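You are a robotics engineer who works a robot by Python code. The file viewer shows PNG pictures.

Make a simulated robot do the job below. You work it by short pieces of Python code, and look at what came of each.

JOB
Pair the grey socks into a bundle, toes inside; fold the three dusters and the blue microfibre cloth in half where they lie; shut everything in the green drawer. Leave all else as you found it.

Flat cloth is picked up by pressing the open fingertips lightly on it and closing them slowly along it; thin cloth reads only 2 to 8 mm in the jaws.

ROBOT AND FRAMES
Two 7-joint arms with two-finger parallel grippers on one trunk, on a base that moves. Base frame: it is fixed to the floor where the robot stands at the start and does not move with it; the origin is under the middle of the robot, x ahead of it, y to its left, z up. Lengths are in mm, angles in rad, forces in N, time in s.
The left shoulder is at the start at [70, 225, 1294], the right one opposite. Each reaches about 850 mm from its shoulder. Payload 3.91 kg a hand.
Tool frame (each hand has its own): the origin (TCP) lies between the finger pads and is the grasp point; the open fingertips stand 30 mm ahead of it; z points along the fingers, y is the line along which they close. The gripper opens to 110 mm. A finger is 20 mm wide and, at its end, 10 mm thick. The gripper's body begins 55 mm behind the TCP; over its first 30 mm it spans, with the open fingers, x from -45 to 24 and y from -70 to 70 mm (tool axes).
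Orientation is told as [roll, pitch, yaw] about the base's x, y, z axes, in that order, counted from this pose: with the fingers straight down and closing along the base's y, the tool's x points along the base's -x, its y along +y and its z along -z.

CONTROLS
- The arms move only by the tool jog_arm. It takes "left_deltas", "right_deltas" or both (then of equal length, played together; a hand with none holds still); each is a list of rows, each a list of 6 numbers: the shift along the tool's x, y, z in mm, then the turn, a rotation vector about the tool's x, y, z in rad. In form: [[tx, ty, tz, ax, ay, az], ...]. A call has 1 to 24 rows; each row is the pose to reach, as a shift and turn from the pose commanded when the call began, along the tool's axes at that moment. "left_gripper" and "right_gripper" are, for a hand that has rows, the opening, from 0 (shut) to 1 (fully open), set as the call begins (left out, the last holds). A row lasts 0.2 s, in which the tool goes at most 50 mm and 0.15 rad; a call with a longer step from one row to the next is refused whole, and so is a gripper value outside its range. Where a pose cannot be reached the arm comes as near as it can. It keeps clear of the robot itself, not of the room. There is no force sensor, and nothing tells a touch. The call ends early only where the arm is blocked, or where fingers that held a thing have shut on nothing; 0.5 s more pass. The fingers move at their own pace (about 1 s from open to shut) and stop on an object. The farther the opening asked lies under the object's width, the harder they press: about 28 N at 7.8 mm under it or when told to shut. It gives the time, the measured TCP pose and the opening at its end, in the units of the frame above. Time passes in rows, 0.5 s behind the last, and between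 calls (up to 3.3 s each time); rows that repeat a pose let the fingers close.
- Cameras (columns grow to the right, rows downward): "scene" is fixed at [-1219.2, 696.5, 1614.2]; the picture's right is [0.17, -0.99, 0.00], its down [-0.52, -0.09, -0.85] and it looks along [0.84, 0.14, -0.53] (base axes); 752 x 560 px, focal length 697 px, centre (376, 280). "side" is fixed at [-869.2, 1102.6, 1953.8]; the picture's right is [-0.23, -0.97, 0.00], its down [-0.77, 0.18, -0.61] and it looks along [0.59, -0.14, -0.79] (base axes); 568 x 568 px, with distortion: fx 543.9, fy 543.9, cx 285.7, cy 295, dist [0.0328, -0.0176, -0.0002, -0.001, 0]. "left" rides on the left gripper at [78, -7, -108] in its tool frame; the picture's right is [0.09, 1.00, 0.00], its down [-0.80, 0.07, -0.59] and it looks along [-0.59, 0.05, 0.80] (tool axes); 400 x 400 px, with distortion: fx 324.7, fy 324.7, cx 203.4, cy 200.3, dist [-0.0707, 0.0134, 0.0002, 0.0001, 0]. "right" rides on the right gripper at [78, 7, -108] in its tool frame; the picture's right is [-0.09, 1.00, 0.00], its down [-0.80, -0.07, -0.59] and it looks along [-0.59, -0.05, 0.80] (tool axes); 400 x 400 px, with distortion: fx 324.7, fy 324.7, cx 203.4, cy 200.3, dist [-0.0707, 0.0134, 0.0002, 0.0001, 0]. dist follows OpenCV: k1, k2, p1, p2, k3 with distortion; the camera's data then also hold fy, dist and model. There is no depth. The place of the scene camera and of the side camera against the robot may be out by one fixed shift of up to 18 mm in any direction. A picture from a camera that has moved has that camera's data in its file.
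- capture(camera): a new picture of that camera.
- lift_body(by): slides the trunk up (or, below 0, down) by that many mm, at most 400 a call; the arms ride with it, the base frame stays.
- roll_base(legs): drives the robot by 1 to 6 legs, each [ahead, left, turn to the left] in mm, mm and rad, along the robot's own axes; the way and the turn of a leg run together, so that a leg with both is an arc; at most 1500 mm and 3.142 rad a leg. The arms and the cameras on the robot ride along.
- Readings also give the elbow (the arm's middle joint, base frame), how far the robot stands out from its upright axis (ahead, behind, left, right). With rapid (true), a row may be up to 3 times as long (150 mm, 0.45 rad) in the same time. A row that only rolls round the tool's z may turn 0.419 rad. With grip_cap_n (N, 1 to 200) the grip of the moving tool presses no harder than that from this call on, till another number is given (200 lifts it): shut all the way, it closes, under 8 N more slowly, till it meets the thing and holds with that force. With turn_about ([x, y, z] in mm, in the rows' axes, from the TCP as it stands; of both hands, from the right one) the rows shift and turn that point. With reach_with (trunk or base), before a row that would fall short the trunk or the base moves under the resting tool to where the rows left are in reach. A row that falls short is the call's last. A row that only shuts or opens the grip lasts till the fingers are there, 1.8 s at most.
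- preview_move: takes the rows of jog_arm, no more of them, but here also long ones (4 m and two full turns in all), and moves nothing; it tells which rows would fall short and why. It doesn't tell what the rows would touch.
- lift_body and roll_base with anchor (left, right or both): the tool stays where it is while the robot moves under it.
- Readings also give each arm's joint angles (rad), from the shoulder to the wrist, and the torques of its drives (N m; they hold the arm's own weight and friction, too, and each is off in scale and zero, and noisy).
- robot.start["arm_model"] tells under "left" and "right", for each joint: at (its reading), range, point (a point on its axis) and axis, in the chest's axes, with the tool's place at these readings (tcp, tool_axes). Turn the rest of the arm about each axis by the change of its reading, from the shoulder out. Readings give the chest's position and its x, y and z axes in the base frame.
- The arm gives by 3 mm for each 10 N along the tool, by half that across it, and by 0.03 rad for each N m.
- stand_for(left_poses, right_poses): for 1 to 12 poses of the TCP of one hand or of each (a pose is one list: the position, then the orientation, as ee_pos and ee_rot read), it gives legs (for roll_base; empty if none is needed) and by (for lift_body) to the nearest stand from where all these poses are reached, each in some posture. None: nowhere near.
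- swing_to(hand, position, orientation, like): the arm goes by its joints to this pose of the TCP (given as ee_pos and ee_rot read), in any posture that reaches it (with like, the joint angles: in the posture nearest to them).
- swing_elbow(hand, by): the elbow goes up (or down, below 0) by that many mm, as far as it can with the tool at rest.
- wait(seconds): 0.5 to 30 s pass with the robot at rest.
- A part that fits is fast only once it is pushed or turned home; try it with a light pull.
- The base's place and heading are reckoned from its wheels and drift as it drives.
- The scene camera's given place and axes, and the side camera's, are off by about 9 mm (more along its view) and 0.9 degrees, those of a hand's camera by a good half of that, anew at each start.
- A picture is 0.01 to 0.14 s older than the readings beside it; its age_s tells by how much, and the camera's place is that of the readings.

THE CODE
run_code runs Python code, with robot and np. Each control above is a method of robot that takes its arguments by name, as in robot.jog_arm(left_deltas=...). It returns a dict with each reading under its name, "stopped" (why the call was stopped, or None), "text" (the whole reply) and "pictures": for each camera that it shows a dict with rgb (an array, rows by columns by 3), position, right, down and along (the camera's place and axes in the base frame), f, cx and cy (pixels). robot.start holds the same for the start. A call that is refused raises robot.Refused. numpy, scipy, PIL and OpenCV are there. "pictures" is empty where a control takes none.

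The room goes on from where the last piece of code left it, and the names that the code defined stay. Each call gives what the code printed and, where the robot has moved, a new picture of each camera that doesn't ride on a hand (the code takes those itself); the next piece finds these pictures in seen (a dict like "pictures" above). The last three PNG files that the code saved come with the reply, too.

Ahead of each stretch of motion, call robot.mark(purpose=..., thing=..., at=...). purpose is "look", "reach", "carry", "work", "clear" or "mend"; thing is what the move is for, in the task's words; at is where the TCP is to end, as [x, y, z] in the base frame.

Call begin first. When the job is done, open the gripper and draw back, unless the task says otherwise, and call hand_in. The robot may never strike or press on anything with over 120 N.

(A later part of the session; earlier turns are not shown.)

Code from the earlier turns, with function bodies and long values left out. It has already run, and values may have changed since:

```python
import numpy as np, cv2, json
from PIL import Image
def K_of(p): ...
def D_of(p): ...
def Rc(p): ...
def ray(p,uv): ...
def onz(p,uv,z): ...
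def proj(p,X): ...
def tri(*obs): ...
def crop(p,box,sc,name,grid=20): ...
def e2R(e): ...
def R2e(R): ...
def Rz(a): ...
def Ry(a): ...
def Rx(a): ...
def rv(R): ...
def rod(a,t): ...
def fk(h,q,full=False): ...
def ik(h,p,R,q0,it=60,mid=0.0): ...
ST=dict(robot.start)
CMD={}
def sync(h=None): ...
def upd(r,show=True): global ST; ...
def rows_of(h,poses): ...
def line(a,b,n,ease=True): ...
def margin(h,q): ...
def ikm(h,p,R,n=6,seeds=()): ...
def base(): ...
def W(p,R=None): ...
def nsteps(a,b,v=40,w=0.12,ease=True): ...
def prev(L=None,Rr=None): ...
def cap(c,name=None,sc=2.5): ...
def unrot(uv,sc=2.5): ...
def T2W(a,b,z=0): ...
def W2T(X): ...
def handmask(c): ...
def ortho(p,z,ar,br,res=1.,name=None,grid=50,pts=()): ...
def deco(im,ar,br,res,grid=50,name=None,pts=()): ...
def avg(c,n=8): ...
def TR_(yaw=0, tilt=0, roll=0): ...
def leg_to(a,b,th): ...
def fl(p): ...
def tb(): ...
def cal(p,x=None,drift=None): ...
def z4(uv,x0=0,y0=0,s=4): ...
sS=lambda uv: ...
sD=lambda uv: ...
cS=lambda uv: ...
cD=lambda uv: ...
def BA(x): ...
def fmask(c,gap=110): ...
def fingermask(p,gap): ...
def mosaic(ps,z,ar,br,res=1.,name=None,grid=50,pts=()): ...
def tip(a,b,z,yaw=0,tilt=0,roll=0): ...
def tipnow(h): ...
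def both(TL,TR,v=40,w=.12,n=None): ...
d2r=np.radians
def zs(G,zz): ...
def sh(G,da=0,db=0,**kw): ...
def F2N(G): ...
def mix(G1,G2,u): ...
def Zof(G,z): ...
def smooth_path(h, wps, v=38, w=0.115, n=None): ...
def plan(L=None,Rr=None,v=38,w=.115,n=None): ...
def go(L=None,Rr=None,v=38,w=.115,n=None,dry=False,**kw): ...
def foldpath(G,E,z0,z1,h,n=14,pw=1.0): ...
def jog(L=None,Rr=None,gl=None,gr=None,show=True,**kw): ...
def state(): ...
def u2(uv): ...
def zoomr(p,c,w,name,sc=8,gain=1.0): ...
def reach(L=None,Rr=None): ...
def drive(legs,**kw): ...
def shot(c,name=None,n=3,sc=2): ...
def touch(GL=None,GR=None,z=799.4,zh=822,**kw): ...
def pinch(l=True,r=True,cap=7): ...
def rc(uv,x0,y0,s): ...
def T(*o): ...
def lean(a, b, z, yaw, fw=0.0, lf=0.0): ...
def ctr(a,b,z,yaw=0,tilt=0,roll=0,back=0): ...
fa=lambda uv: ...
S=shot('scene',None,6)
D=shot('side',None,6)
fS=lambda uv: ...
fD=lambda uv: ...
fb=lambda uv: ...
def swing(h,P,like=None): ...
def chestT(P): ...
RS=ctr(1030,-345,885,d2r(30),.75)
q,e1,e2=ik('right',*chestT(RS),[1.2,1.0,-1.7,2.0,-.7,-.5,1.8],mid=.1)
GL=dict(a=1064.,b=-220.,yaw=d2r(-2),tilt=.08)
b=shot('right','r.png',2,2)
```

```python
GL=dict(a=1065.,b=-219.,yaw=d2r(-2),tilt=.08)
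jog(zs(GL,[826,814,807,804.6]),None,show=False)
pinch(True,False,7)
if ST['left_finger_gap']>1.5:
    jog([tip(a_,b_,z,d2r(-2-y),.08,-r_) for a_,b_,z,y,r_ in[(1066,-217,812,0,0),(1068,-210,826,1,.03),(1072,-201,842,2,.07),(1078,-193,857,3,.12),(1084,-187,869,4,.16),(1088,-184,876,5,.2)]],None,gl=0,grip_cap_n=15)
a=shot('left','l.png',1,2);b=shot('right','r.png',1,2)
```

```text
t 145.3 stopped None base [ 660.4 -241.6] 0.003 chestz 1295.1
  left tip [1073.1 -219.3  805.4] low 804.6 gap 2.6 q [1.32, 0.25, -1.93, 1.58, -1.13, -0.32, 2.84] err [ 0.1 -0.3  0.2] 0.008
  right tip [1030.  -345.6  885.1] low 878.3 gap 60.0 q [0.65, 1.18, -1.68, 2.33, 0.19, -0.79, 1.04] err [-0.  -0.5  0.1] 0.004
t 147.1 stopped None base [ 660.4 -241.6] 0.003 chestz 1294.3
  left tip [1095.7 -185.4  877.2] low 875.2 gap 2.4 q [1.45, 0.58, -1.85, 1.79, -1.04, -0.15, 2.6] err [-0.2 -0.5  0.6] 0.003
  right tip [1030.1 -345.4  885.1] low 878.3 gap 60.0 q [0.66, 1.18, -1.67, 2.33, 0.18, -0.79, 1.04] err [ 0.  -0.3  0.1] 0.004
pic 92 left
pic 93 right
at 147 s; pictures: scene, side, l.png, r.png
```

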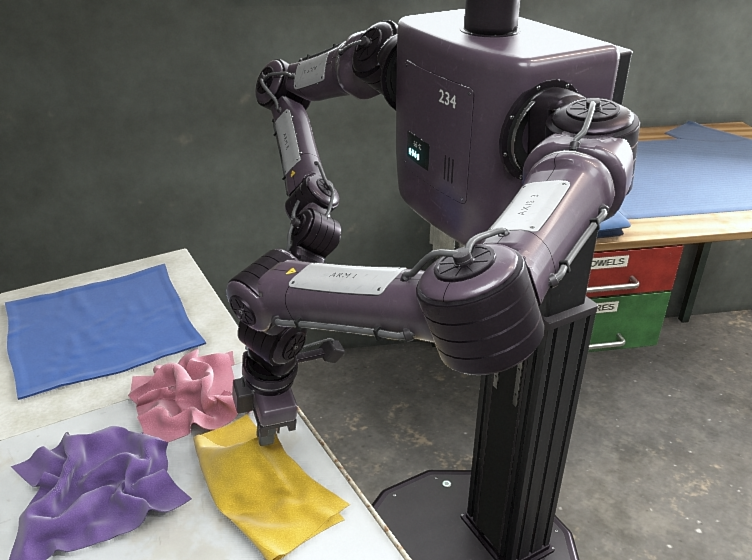

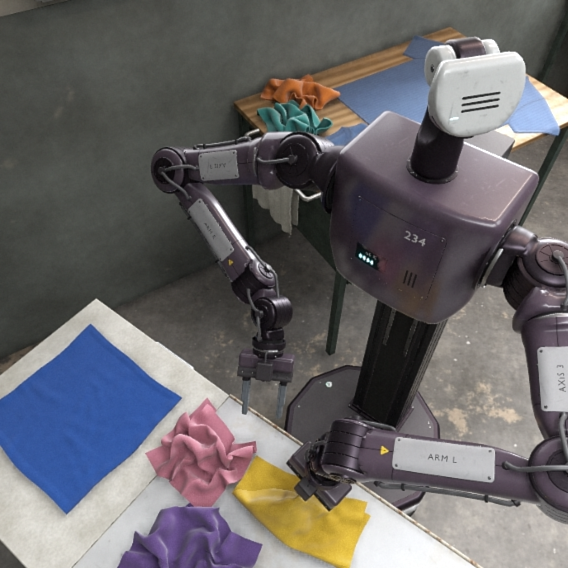

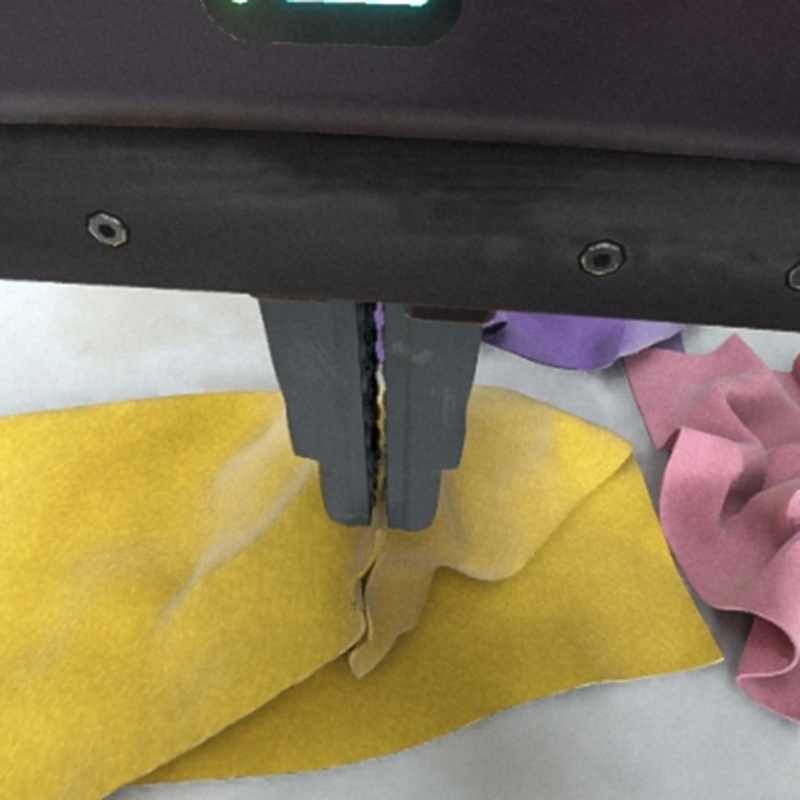

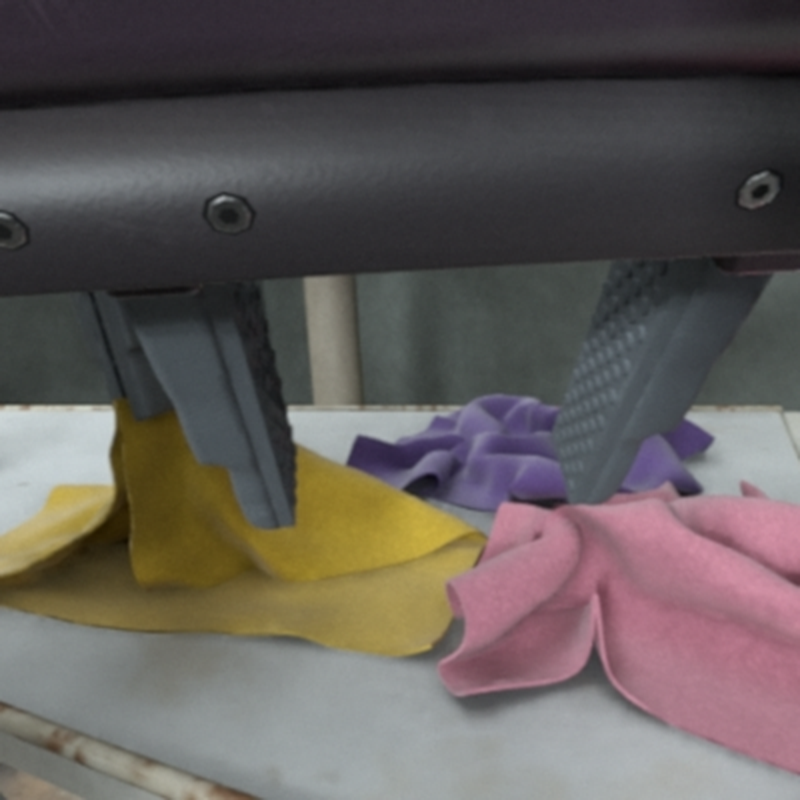

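```python
a=shot('left',None,5);b=shot('right',None,5)
Image.fromarray(np.clip(1.25*cv2.resize(a['rgb'][::-1,::-1][230:370,140:300],None,fx=7,fy=7,interpolation=cv2.INTER_CUBIC),0,255).astype(np.uint8)).save('a.png')
Image.fromarray(np.clip(1.4*cv2.resize(b['rgb'][::-1,::-1][190:330,20:250],None,fx=6,fy=6,interpolation=cv2.INTER_CUBIC),0,255).astype(np.uint8)).save('b.png')
```

```text
pic 94 left
pic 95 right
at 147 s; pictures: a.png, b.png
```

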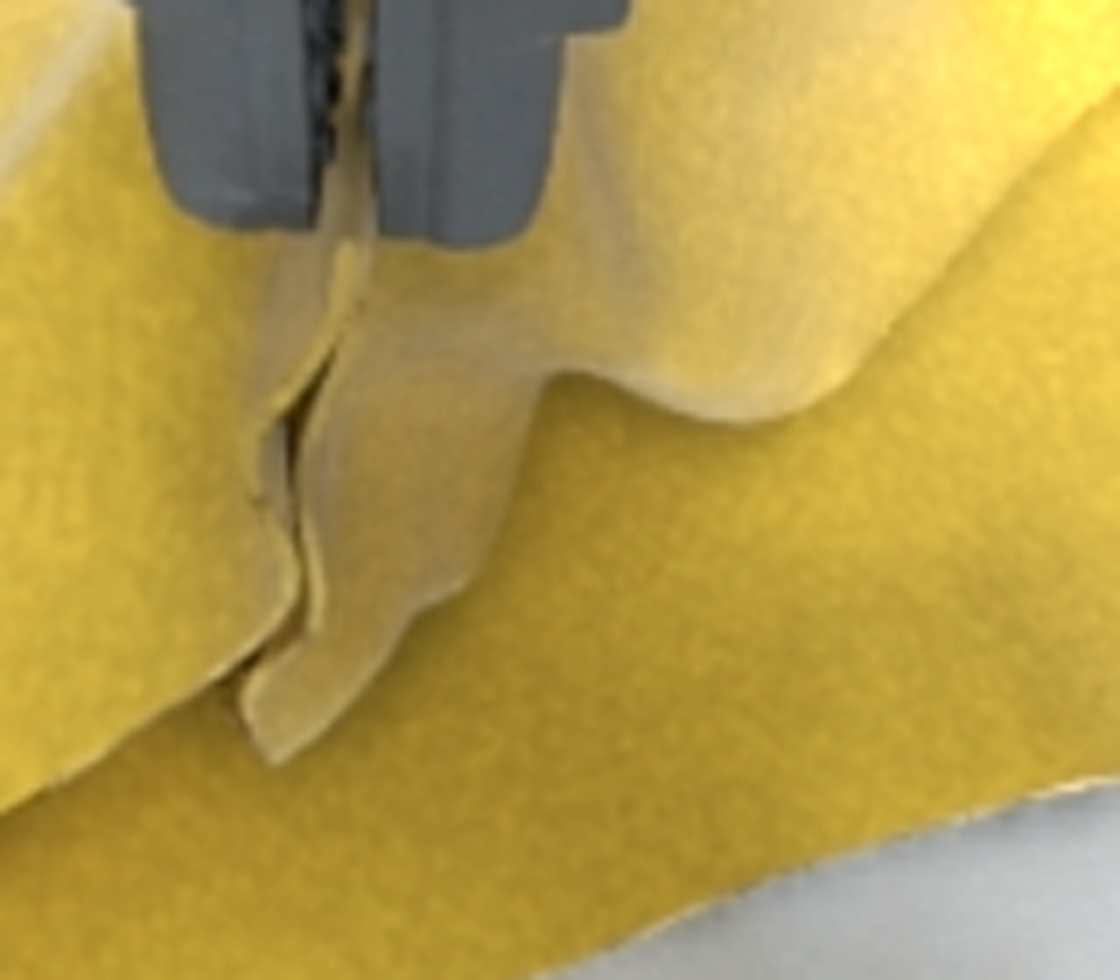

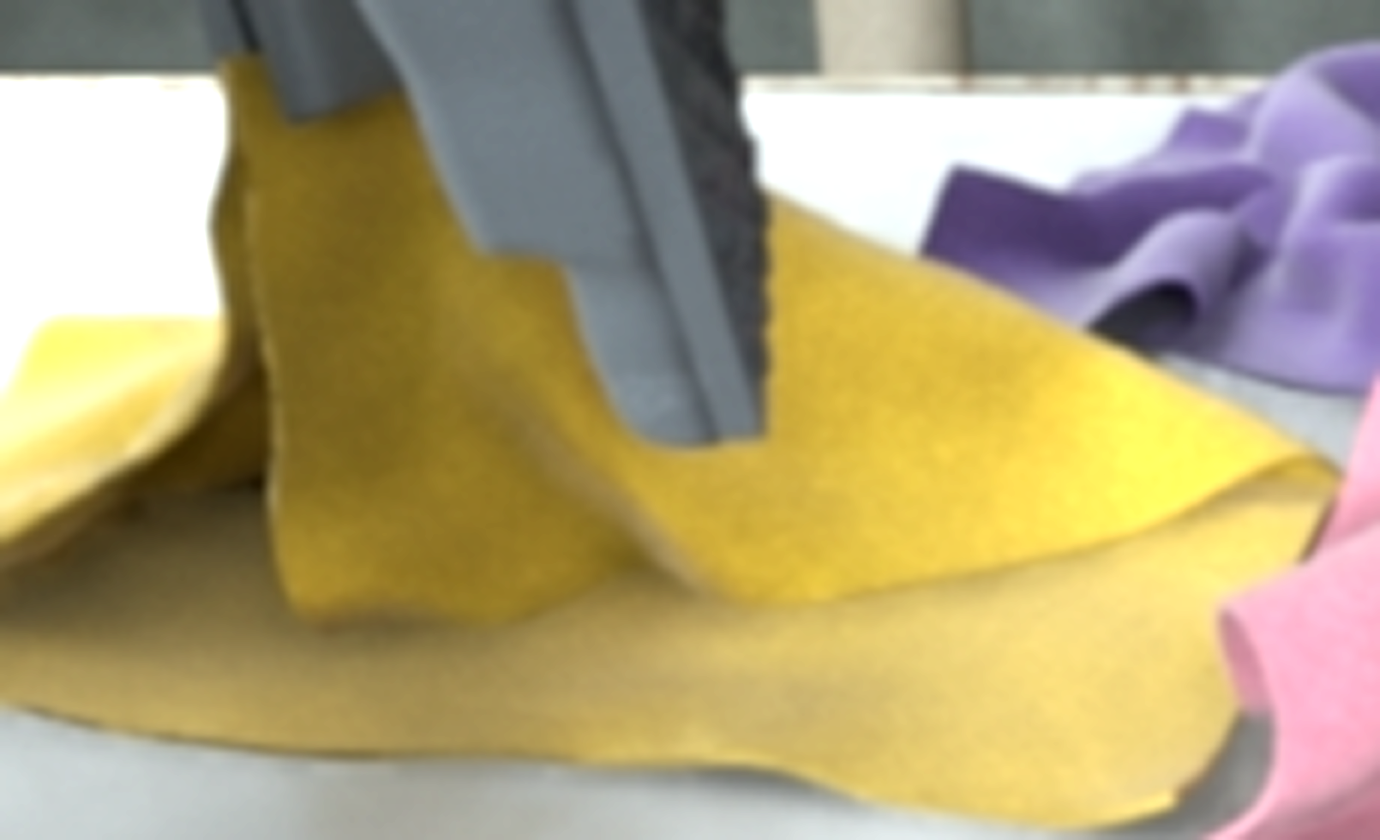

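```python
fa=lambda uv:rc(uv,140,230,7);fb=lambda uv:rc(uv,20,190,6)
print('corner',T((a,fa((275,765))),(b,fb((320,628)))))
print('edge',T((a,fa((240,700))),(b,fb((283,580)))))
print('edge2',T((a,fa((318,620))),(b,fb((272,490)))))
print('top',T((a,fa((345,250))),(b,fb((232,62)))))
print('side1',T((a,fa((470,580))),(b,fb((490,622)))))
print('side2',T((a,fa((550,375))),(b,fb((640,560)))))
print('side3',T((a,fa((760,425))),(b,fb((740,602)))))
print('Y4',T((a,u2((722,660))),(b,fb((1172,803)))))
print('crease',T((a,u2((632,445))),(b,fb((1315,458)))))
```

```text
corner (array([1073., -191.,  805.]), [0.8, 0.8])
edge (array([1075., -186.,  812.]), [1.2, 1.2])
edge2 (array([1075., -189.,  828.]), [2.9, 2.9])
top (array([1080., -182.,  886.]), [0.5, 0.5])
side1 (array([1090., -210.,  803.]), [0.8, 0.8])
side2 (array([1112., -219.,  804.]), [0.0, 0.0])
side3 (array([1107., -241.,  803.]), [0.2, 0.2])
Y4 (array([1079., -321.,  805.]), [0.0, 0.0])
crease (array([1168., -309.,  811.]), [0.5, 0.5])
at 147 s; pictures: none, as the robot has not moved
```

```python
S=shot('scene',None,3);D=shot('side',None,3)
Image.fromarray(np.hstack([mosaic(p,803,(980,1260),(-380,20),.5) for p in([D],[S])])).save('a.png')
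```

```text
pic 96 scene
pic 97 side
at 147 s; pictures: a.png
```

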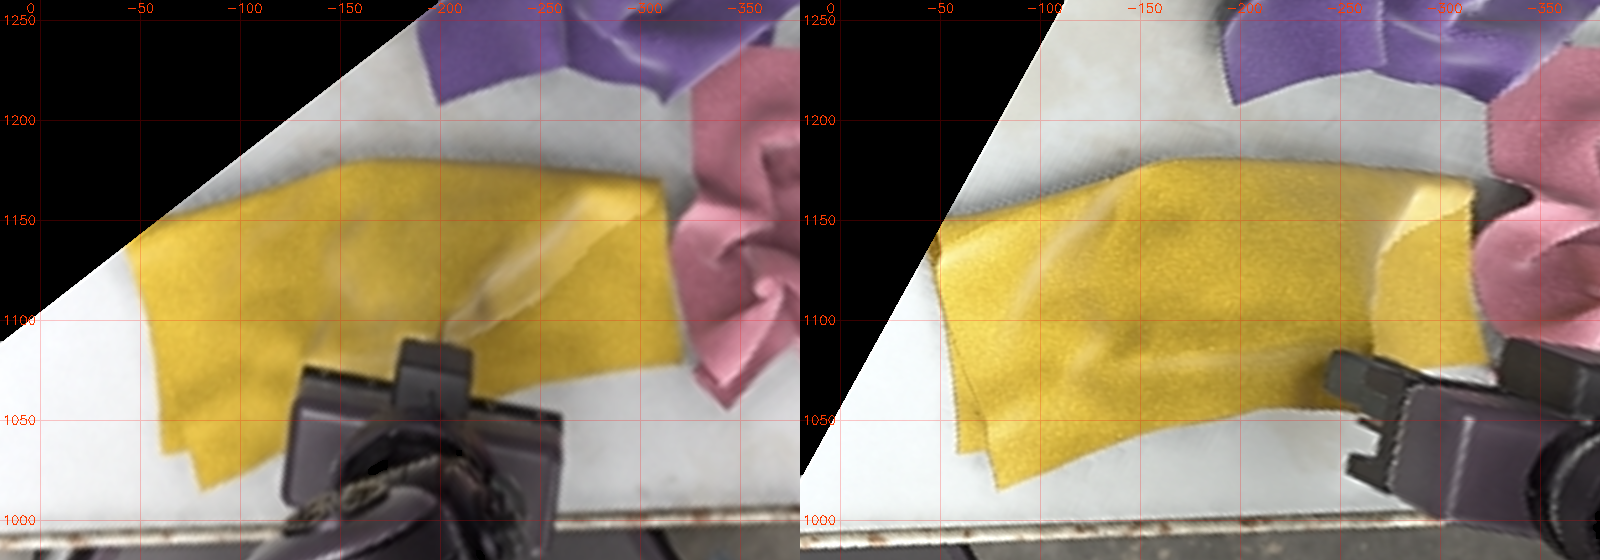

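```python
robot.mark(purpose='mend',thing='yellow duster, bare its lower corners',at=fl(tip(1142,-208,880,d2r(-12),.12,-.15)[0]))
go([tip(1142,-208,884,d2r(-12),.12,-.15)],None,v=22,show=False)
GL=dict(a=1050.,b=-72.,yaw=d2r(-36),tilt=.35)
robot.mark(purpose='mend',thing='lower left corner of the yellow duster',at=fl(Zof(GL,802)[0]))
A=[CMD['left']]*2+plan([tip(1120,-170,905,d2r(-20),.18,-.1),Zof(sh(GL,-8,6),860)],None)[0]
jog(A,None,gl=28/110,grip_cap_n=200)
a=shot('left','l.png',2,2);b=shot('right','r.png',2,2);D=shot('side',None,2)
Image.fromarray(np.hstack([mosaic(p,803,(980,1260),(-380,20),.5) for p in([D],[a])])).save('a.png')
```

```text
t 151.4 stopped None base [ 660.4 -241.6] 0.003 chestz 1294.0
  left tip [1049.   -70.9  864.4] low 860.9 gap 28.4 q [1.5, 1.06, -2.12, 2.17, -0.7, -0.47, 1.81] err [-0.7  0.6  0.9] 0.004
  right tip [1029.7 -344.3  885.3] low 878.5 gap 60.0 q [0.66, 1.18, -1.67, 2.33, 0.18, -0.79, 1.04] err [-0.3  0.7  0.3] 0.002
pic 98 left
pic 99 right
pic 100 side
at 151 s; pictures: scene, side, l.png, r.png, a.png
```

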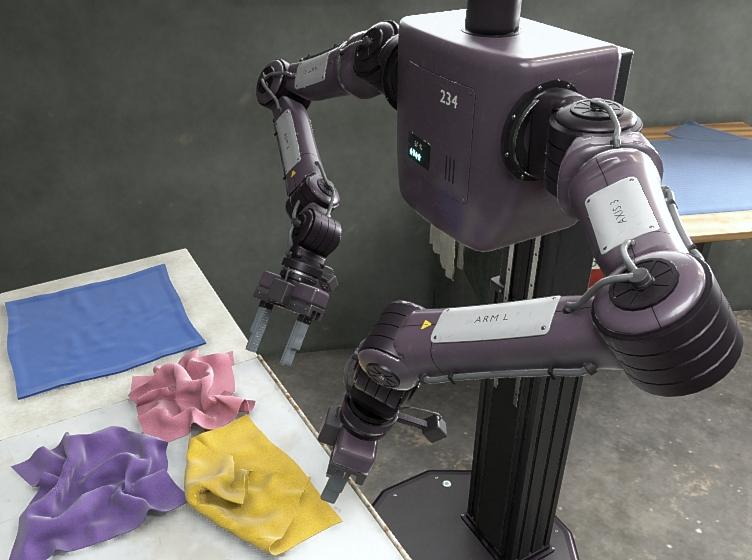

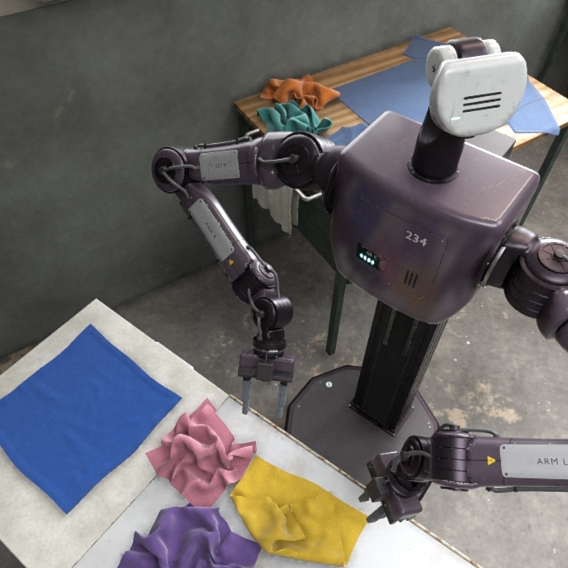

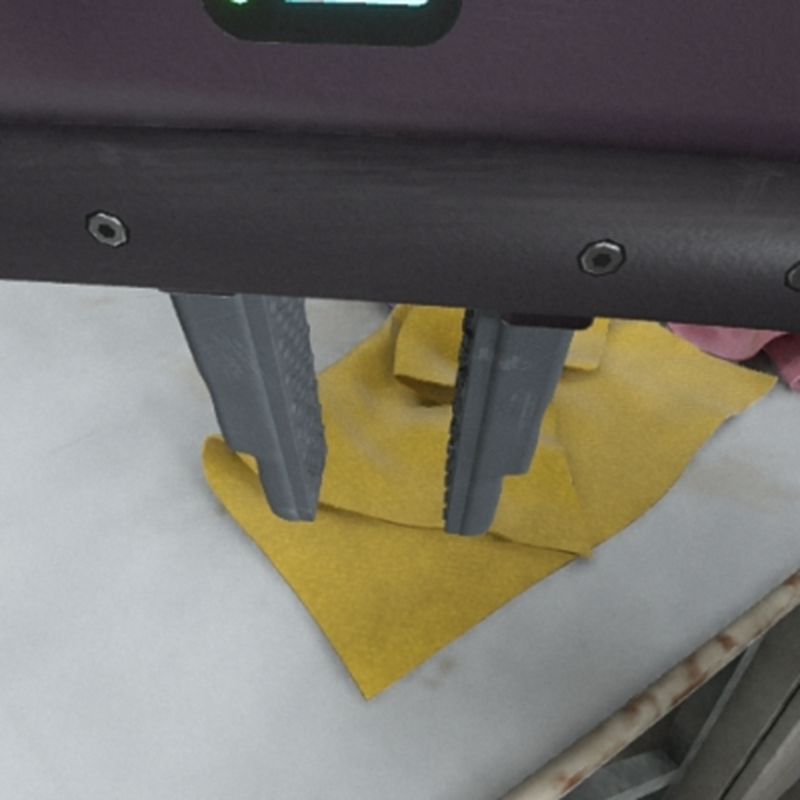

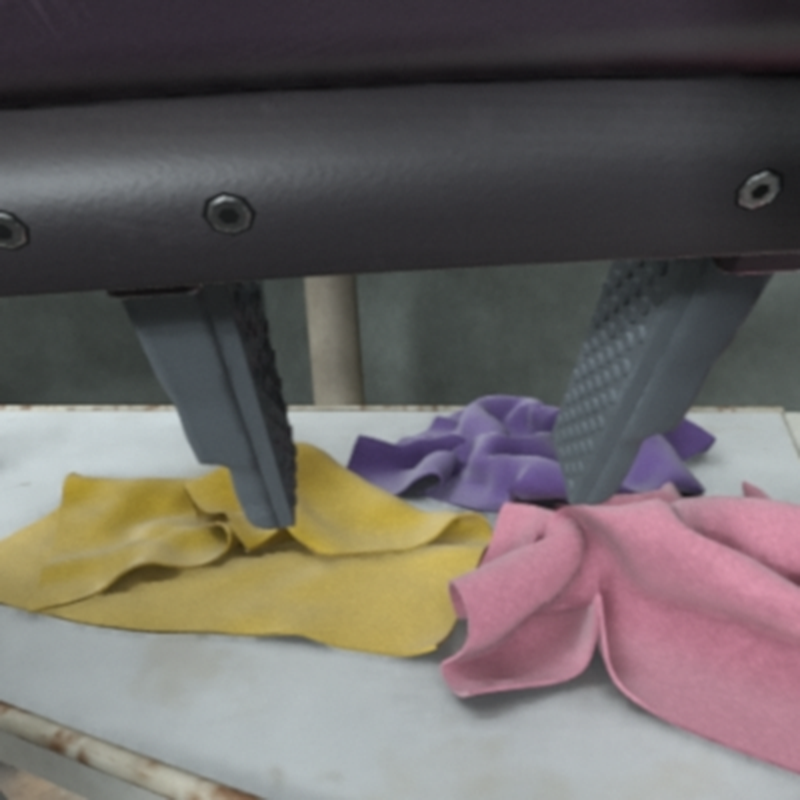

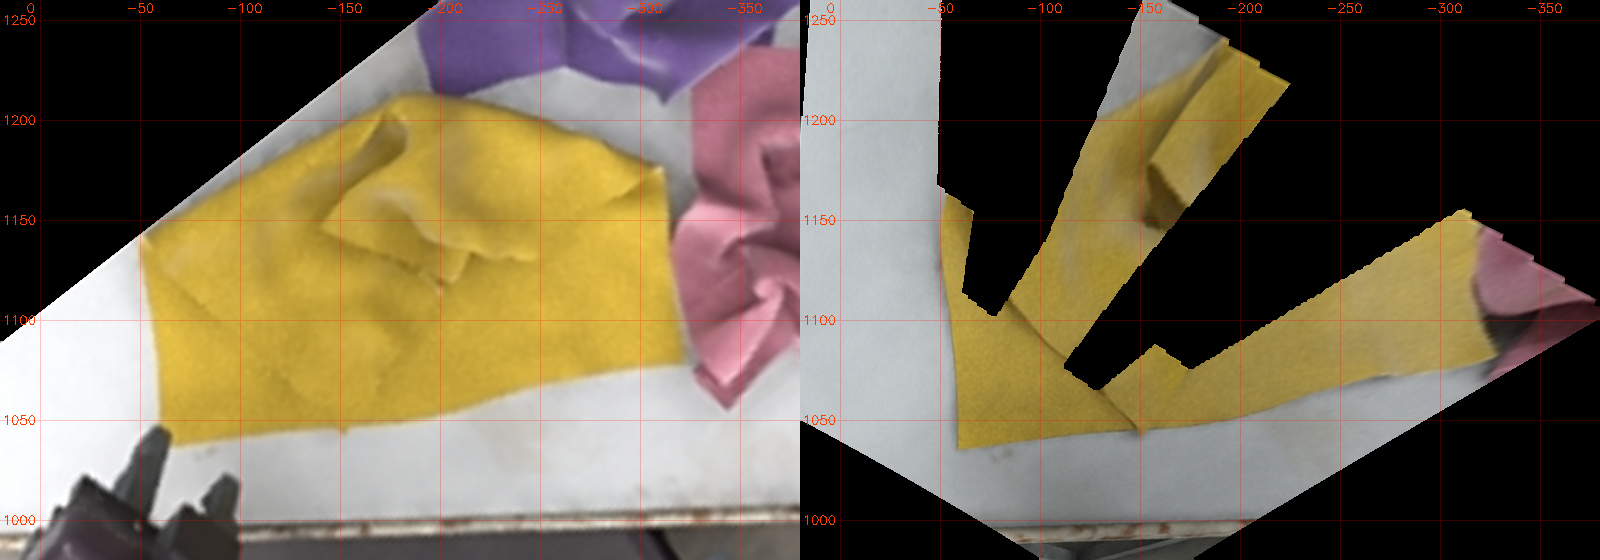

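```python
GL=dict(a=1049.5,b=-71.5,yaw=d2r(-41),tilt=.35)
if touch(GL,None,z=799.6):
    pinch(True,False,7)
    if ST['left_finger_gap']>1.5:
        GL2=sh(GL,-4,32)
        GR=dict(a=1090.,b=-275.,yaw=d2r(52),tilt=.35)
        go([Zof(sh(GL,-1,8),805),Zof(GL2,805)],[Zof(sh(GR,-6,-8),858)],gl=0,gr=28/110,grip_cap_n=200)
a=shot('left','l.png',2,2);b=shot('right','r.png',2,2)
mosaic([b],803,(1000,1200),(-380,-180),.3,'a.png',grid=25);
```

```text
t 152.7 stopped None base [ 660.4 -241.6] 0.003 chestz 1295.1
  left tip [1057.4  -77.9  805.1] low 801.7 gap 28.4 q [1.38, 0.95, -2.17, 1.99, -0.52, -0.44, 1.64] err [ 0.8 -0.3  2.1] 0.005
  right tip [1029.6 -344.8  885.1] low 878.3 gap 60.0 q [0.66, 1.18, -1.68, 2.32, 0.18, -0.79, 1.04] err [-0.4  0.3  0.1] 0.003
t 157.9 stopped None base [ 660.4 -241.6] 0.003 chestz 1295.0
  left tip [1057.2  -77.7  805.3] low 801.8 gap 0.0 q [1.38, 0.96, -2.17, 1.99, -0.51, -0.44, 1.62] err [0.4 0.1 2.2] 0.008
  right tip [1029.8 -344.8  885.2] low 878.4 gap 60.0 q [0.66, 1.18, -1.67, 2.32, 0.18, -0.79, 1.04] err [-0.2  0.3  0.2] 0.002
pic 101 left
pic 102 right
at 158 s; pictures: scene, side, l.png, r.png, a.png
```

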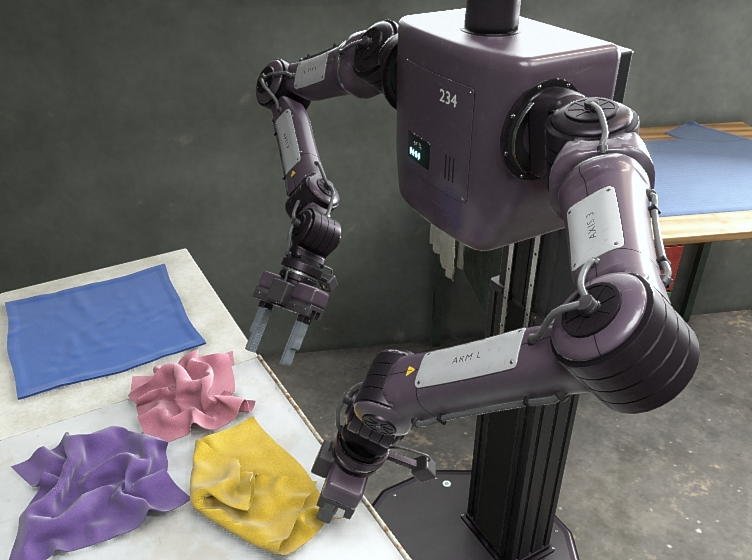

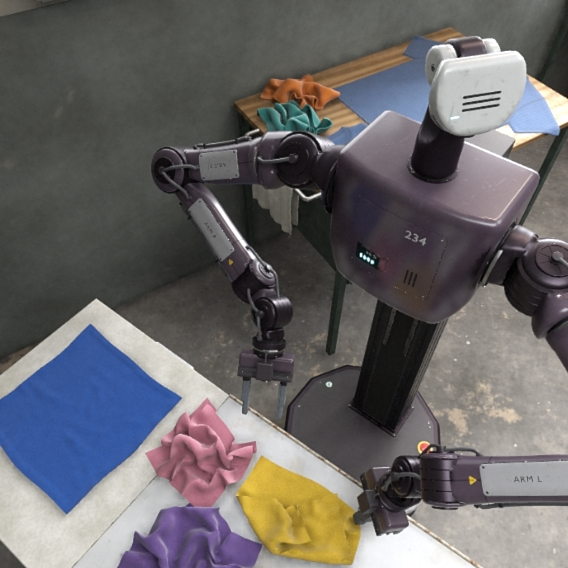

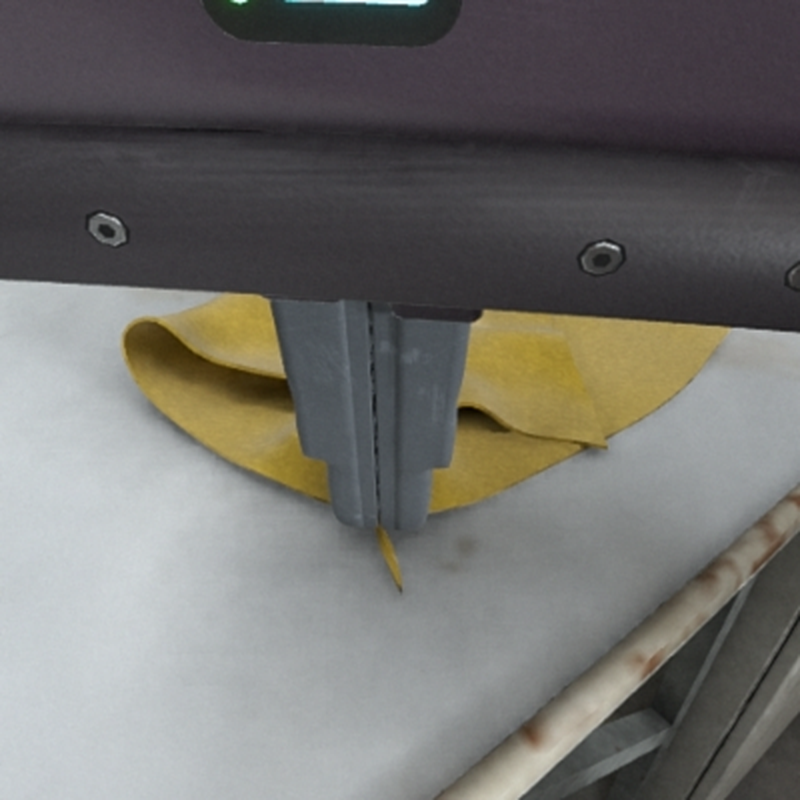

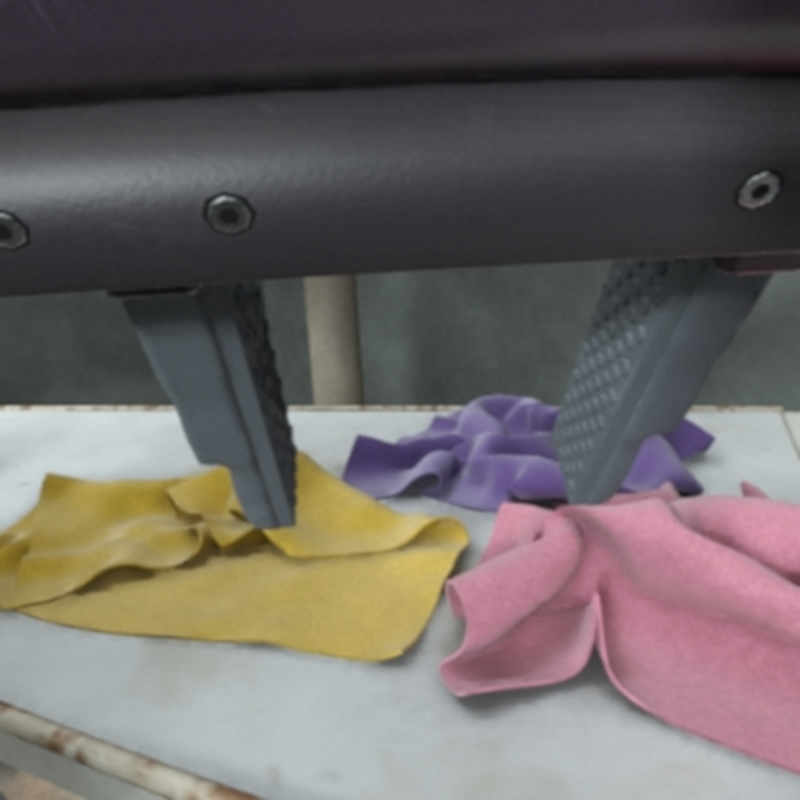

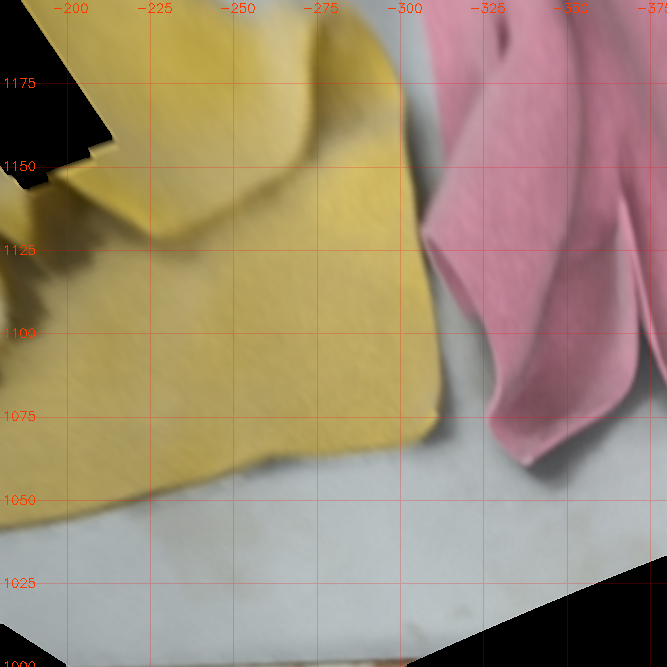

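```python
robot.mark(purpose='mend',thing='lower left corner of the yellow duster',at=fl(Zof(sh(GL,7,-6),802)[0]))
GR=dict(a=1092.,b=-288.,yaw=d2r(52),tilt=.25)
A=[Zof(GL,801.3)]*3+[Zof(GL,806),Zof(sh(GL,1,-1,tilt=.3),816),Zof(sh(GL,3,-3,tilt=.25),826),Zof(sh(GL,3,-3,tilt=.22),830)]
B=plan(None,[Zof(sh(GR,-6,-6),858)],n=7)[1]
print(reach(A,B))
jog(A,B,gl=38/110,gr=38/110,grip_cap_n=200)
a=shot('left','l.png',2,2);b=shot('right','r.png',2,2)
Image.fromarray(np.hstack([mosaic([a],803,(1000,1150),(-170,-20),.25,grid=25),mosaic([b],803,(1000,1150),(-370,-220),.25,grid=25)])).save('a.png')
```

```text
every row is in reach
t 160.5 stopped None base [ 660.4 -241.6] 0.003 chestz 1295.0
  left tip [1059.9  -81.6  832.3] low 830.0 gap 38.0 q [1.46, 0.86, -2.09, 1.99, -0.82, -0.37, 1.85] err [ 0.  -0.9  0.1] 0.005
  right tip [1091.7 -286.5  860.1] low 857.7 gap 38.0 q [1.02, 0.6, -1.41, 1.8, -1.23, -0.52, 1.69] err [-0.2 -0.1 -0.3] 0.002
pic 103 left
pic 104 right
at 161 s; pictures: scene, side, l.png, r.png, a.png
```

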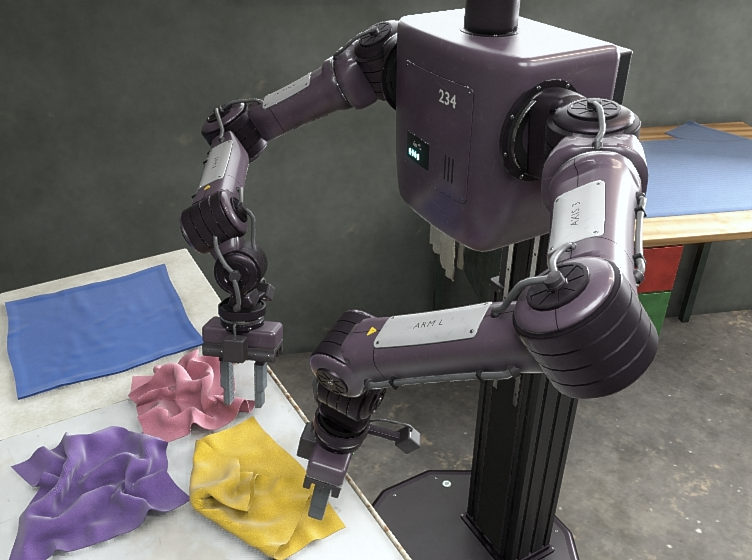

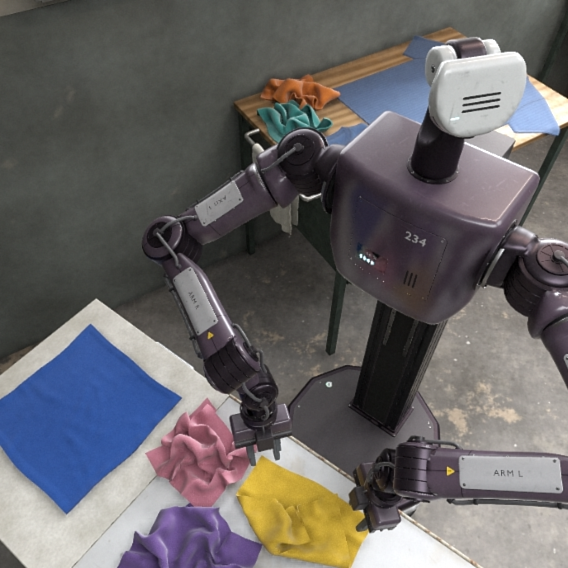

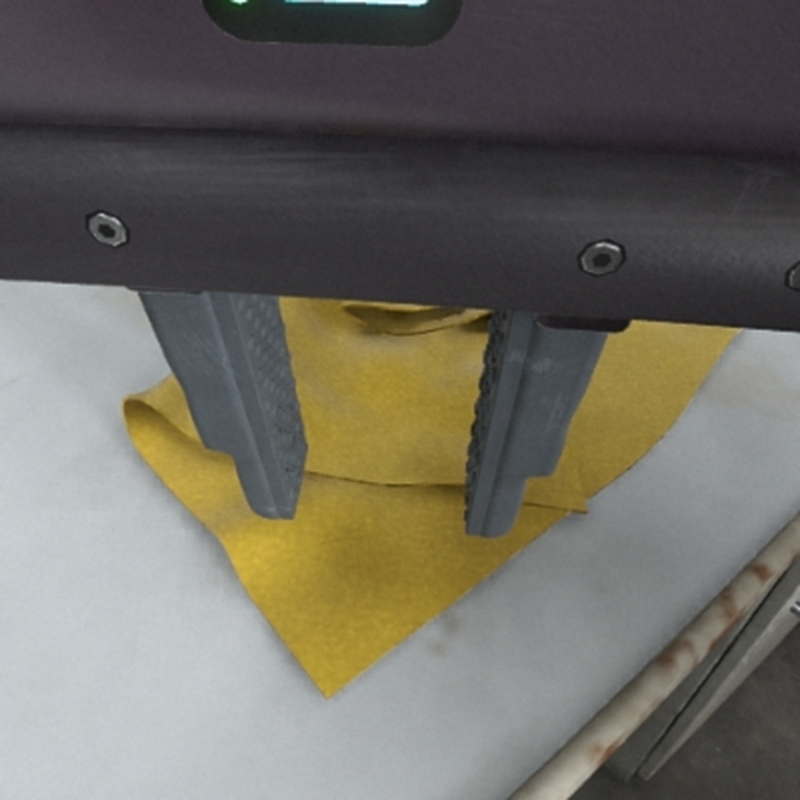

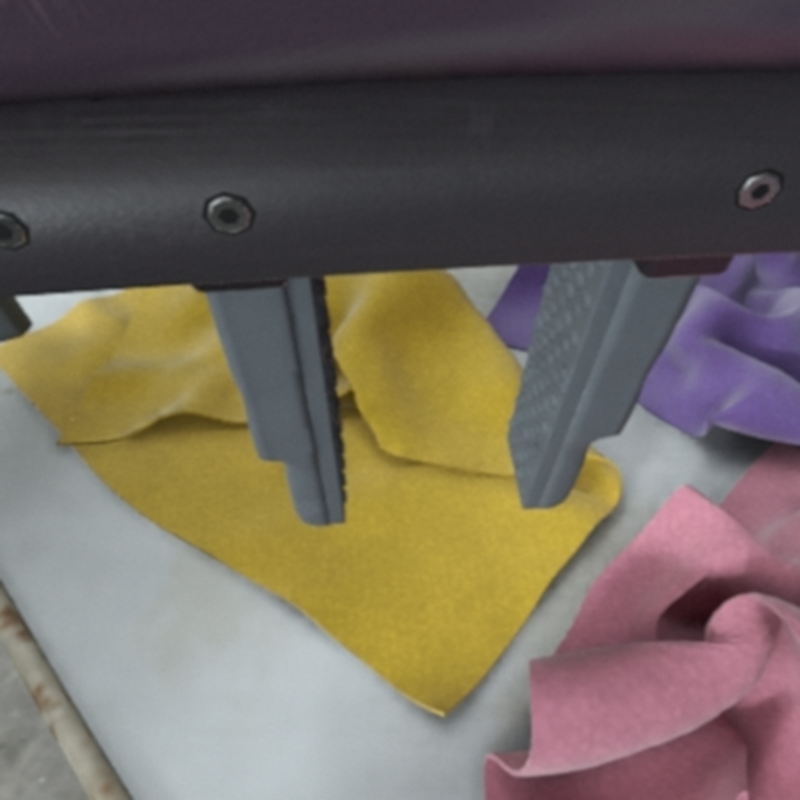

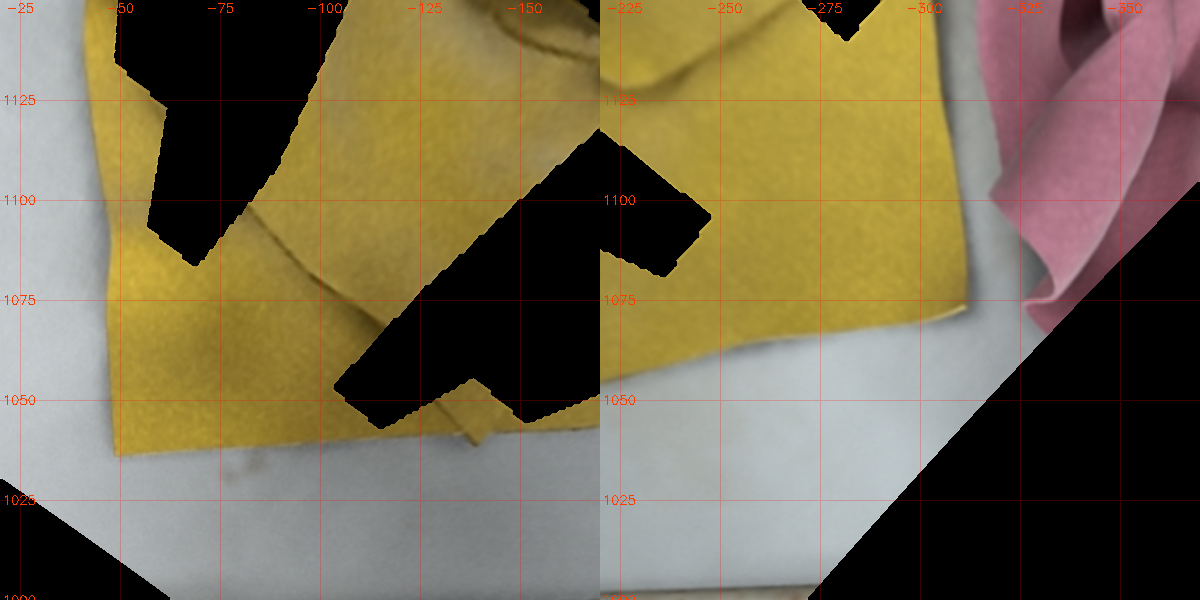

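```python
def corner_grip(GL,GR,z=799.6,slack=13,zr=None):
    zr=z if zr is None else zr
    e=np.array([GR['a']-GL['a'],GR['b']-GL['b']]);e/=np.linalg.norm(e)
    A,B=plan([Zof(GL,z+18),Zof(GL,z+7)],[Zof(GR,zr+18),Zof(GR,zr+7)],v=32)
    A+=[Zof(GL,z+2),Zof(GL,z)];B+=[Zof(GR,zr+2),Zof(GR,zr)]
    for s in(0,.35,.75,1): A.append(Zof(sh(GL,*(e*slack*s)),z));B.append(Zof(sh(GR,*(-e*slack*s)),zr))
    t=reach(A,B)
    if 'every' not in t: print(t);return None
    jog(A,B);pinch()
    return sh(GL,*(e*slack)),sh(GR,*(-e*slack))
GL=dict(a=1056.,b=-66.6,yaw=d2r(-42),tilt=.14);GR=dict(a=1089.,b=-291.,yaw=d2r(51),tilt=.14)
robot.mark(purpose='reach',thing='near corners of the yellow duster',at=fl(Zof(GR,802)[0]))
GL,GR=corner_grip(GL,GR)
a=shot('left','l.png',1,2);b=shot('right','r.png',1,2)
```

```text
t 162.6 stopped None base [ 660.4 -241.6] 0.003 chestz 1294.5
  left tip [1066.1  -86.6  803.1] low 801.6 gap 38.0 q [1.43, 0.73, -2.1, 1.85, -0.85, -0.32, 1.86] err [ 0.7 -0.6  2.1] 0.003
  right tip [1093.3 -269.8  803. ] low 801.6 gap 38.0 q [0.99, 0.42, -1.48, 1.54, -1.23, -0.54, 1.65] err [-0.1  0.7  2. ] 0.002
t 166.2 stopped None base [ 660.4 -241.6] 0.003 chestz 1294.4
  left tip [1066.4  -87.6  803.1] low 801.6 gap 2.4 q [1.42, 0.73, -2.1, 1.85, -0.84, -0.32, 1.86] err [ 0.9 -1.5  2.1] 0.009
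  right tip [1093.6 -269.5  803. ] low 801.6 gap 3.2 q [0.99, 0.42, -1.48, 1.54, -1.23, -0.54, 1.65] err [0.3 1.1 2. ] 0.006
pic 105 left
pic 106 right
at 166 s; pictures: scene, side, l.png, r.png
```

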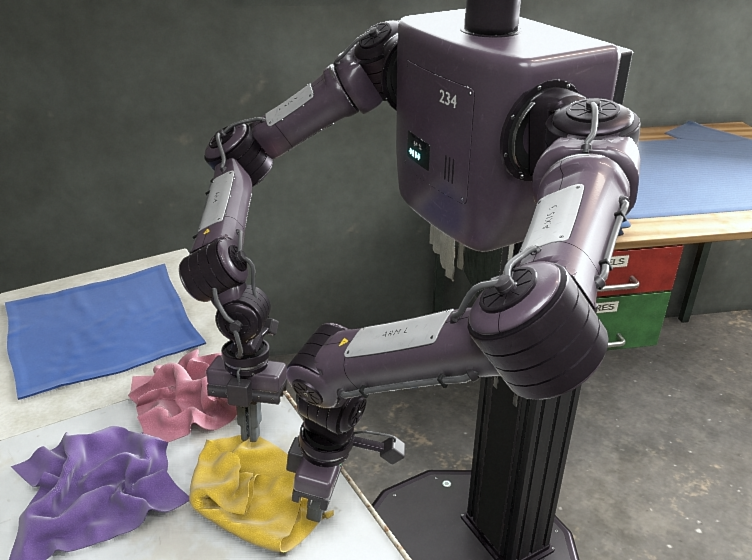

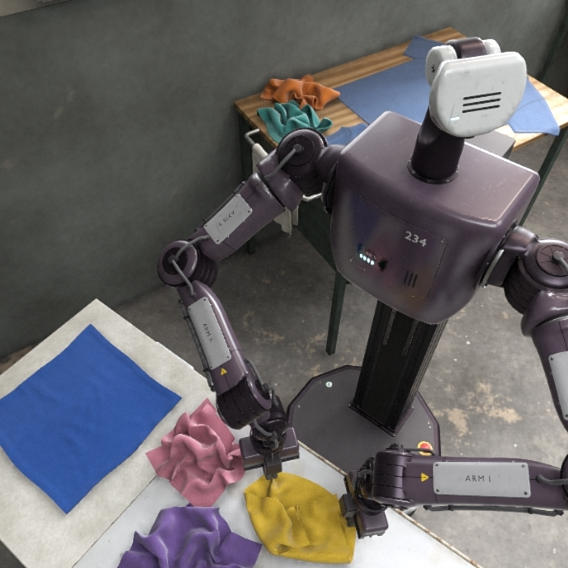

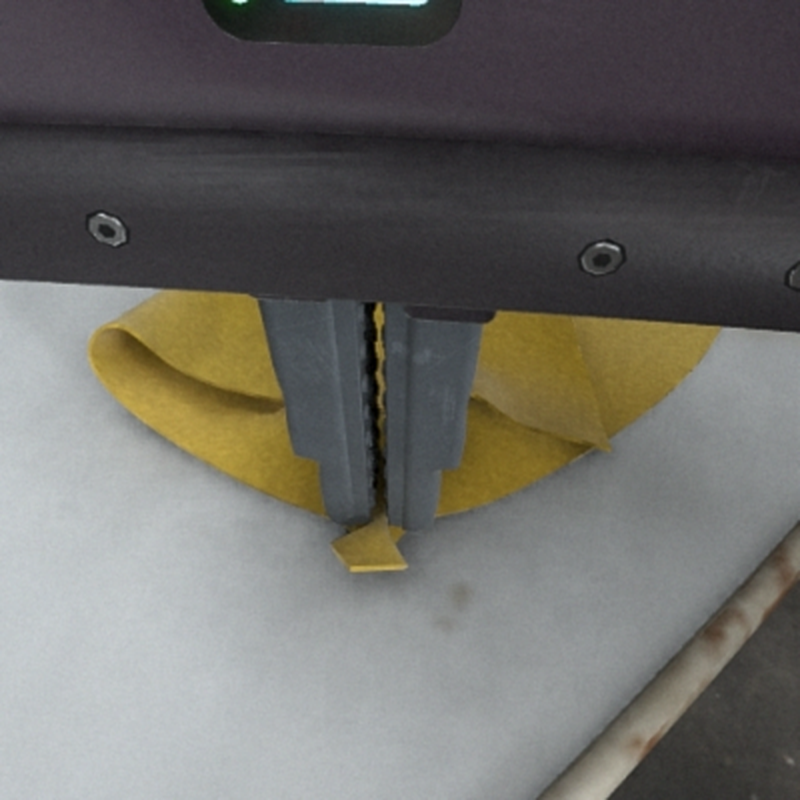

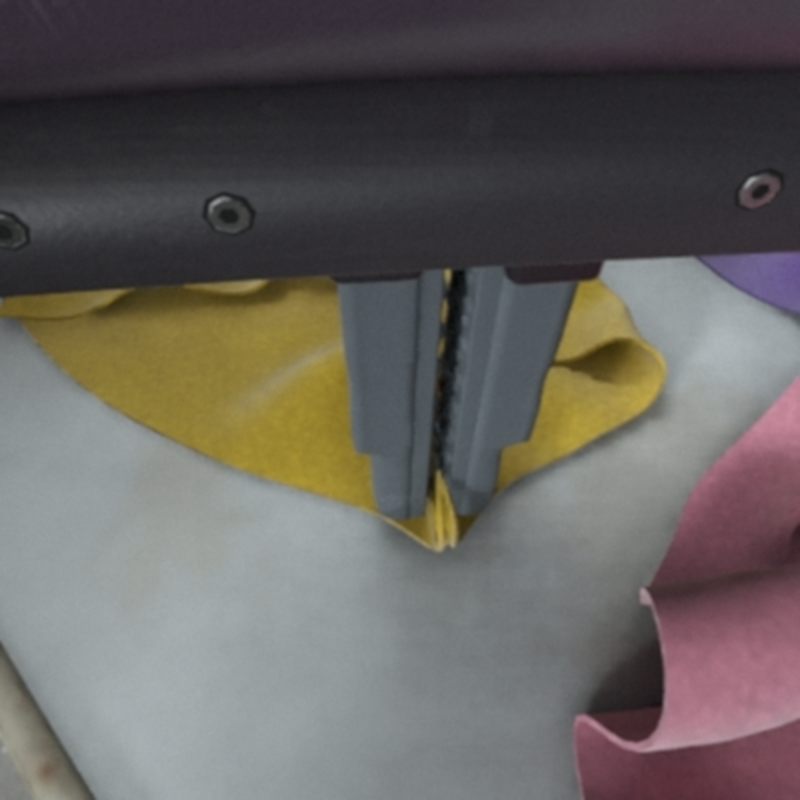

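```python
HL=dict(a=1060.,b=-48.,yaw=d2r(-50),tilt=.2);HR=dict(a=1060.,b=-242.,yaw=d2r(45),tilt=.2)
robot.mark(purpose='work',thing='hang the yellow duster out flat',at=fl(Zof(HR,1075)[0]))
g1=sh(GL,0,-2);g2=sh(GR,0,3)
if go([Zof(g1,825),Zof(mix(g1,HL,.4),930),Zof(HL,1080)],[Zof(g2,825),Zof(mix(g2,HR,.4),930),Zof(HR,1080)],v=28,gl=0,gr=0,grip_cap_n=20):
    a=shot('left','l.png',1,2);b=shot('right','r.png',1,2)
```

```text
t 170.0 stopped None base [ 660.4 -241.6] 0.003 chestz 1294.8
  left tip [1065.2  -56.  1082.9] low 1080.9 gap 2.2 q [2.16, 1.03, -1.95, 2.24, -1.3, 0.25, 1.92] err [-1.  -0.5  0.9] 0.004
  right tip [1066.5 -234.9 1082.2] low 1080.2 gap 2.4 q [2.04, 0.38, -1.78, 2.03, -1.21, 0.22, 2.47] err [-0.4  0.2  0.2] 0.005
pic 107 left
pic 108 right
at 171 s; pictures: scene, side, l.png, r.png
```

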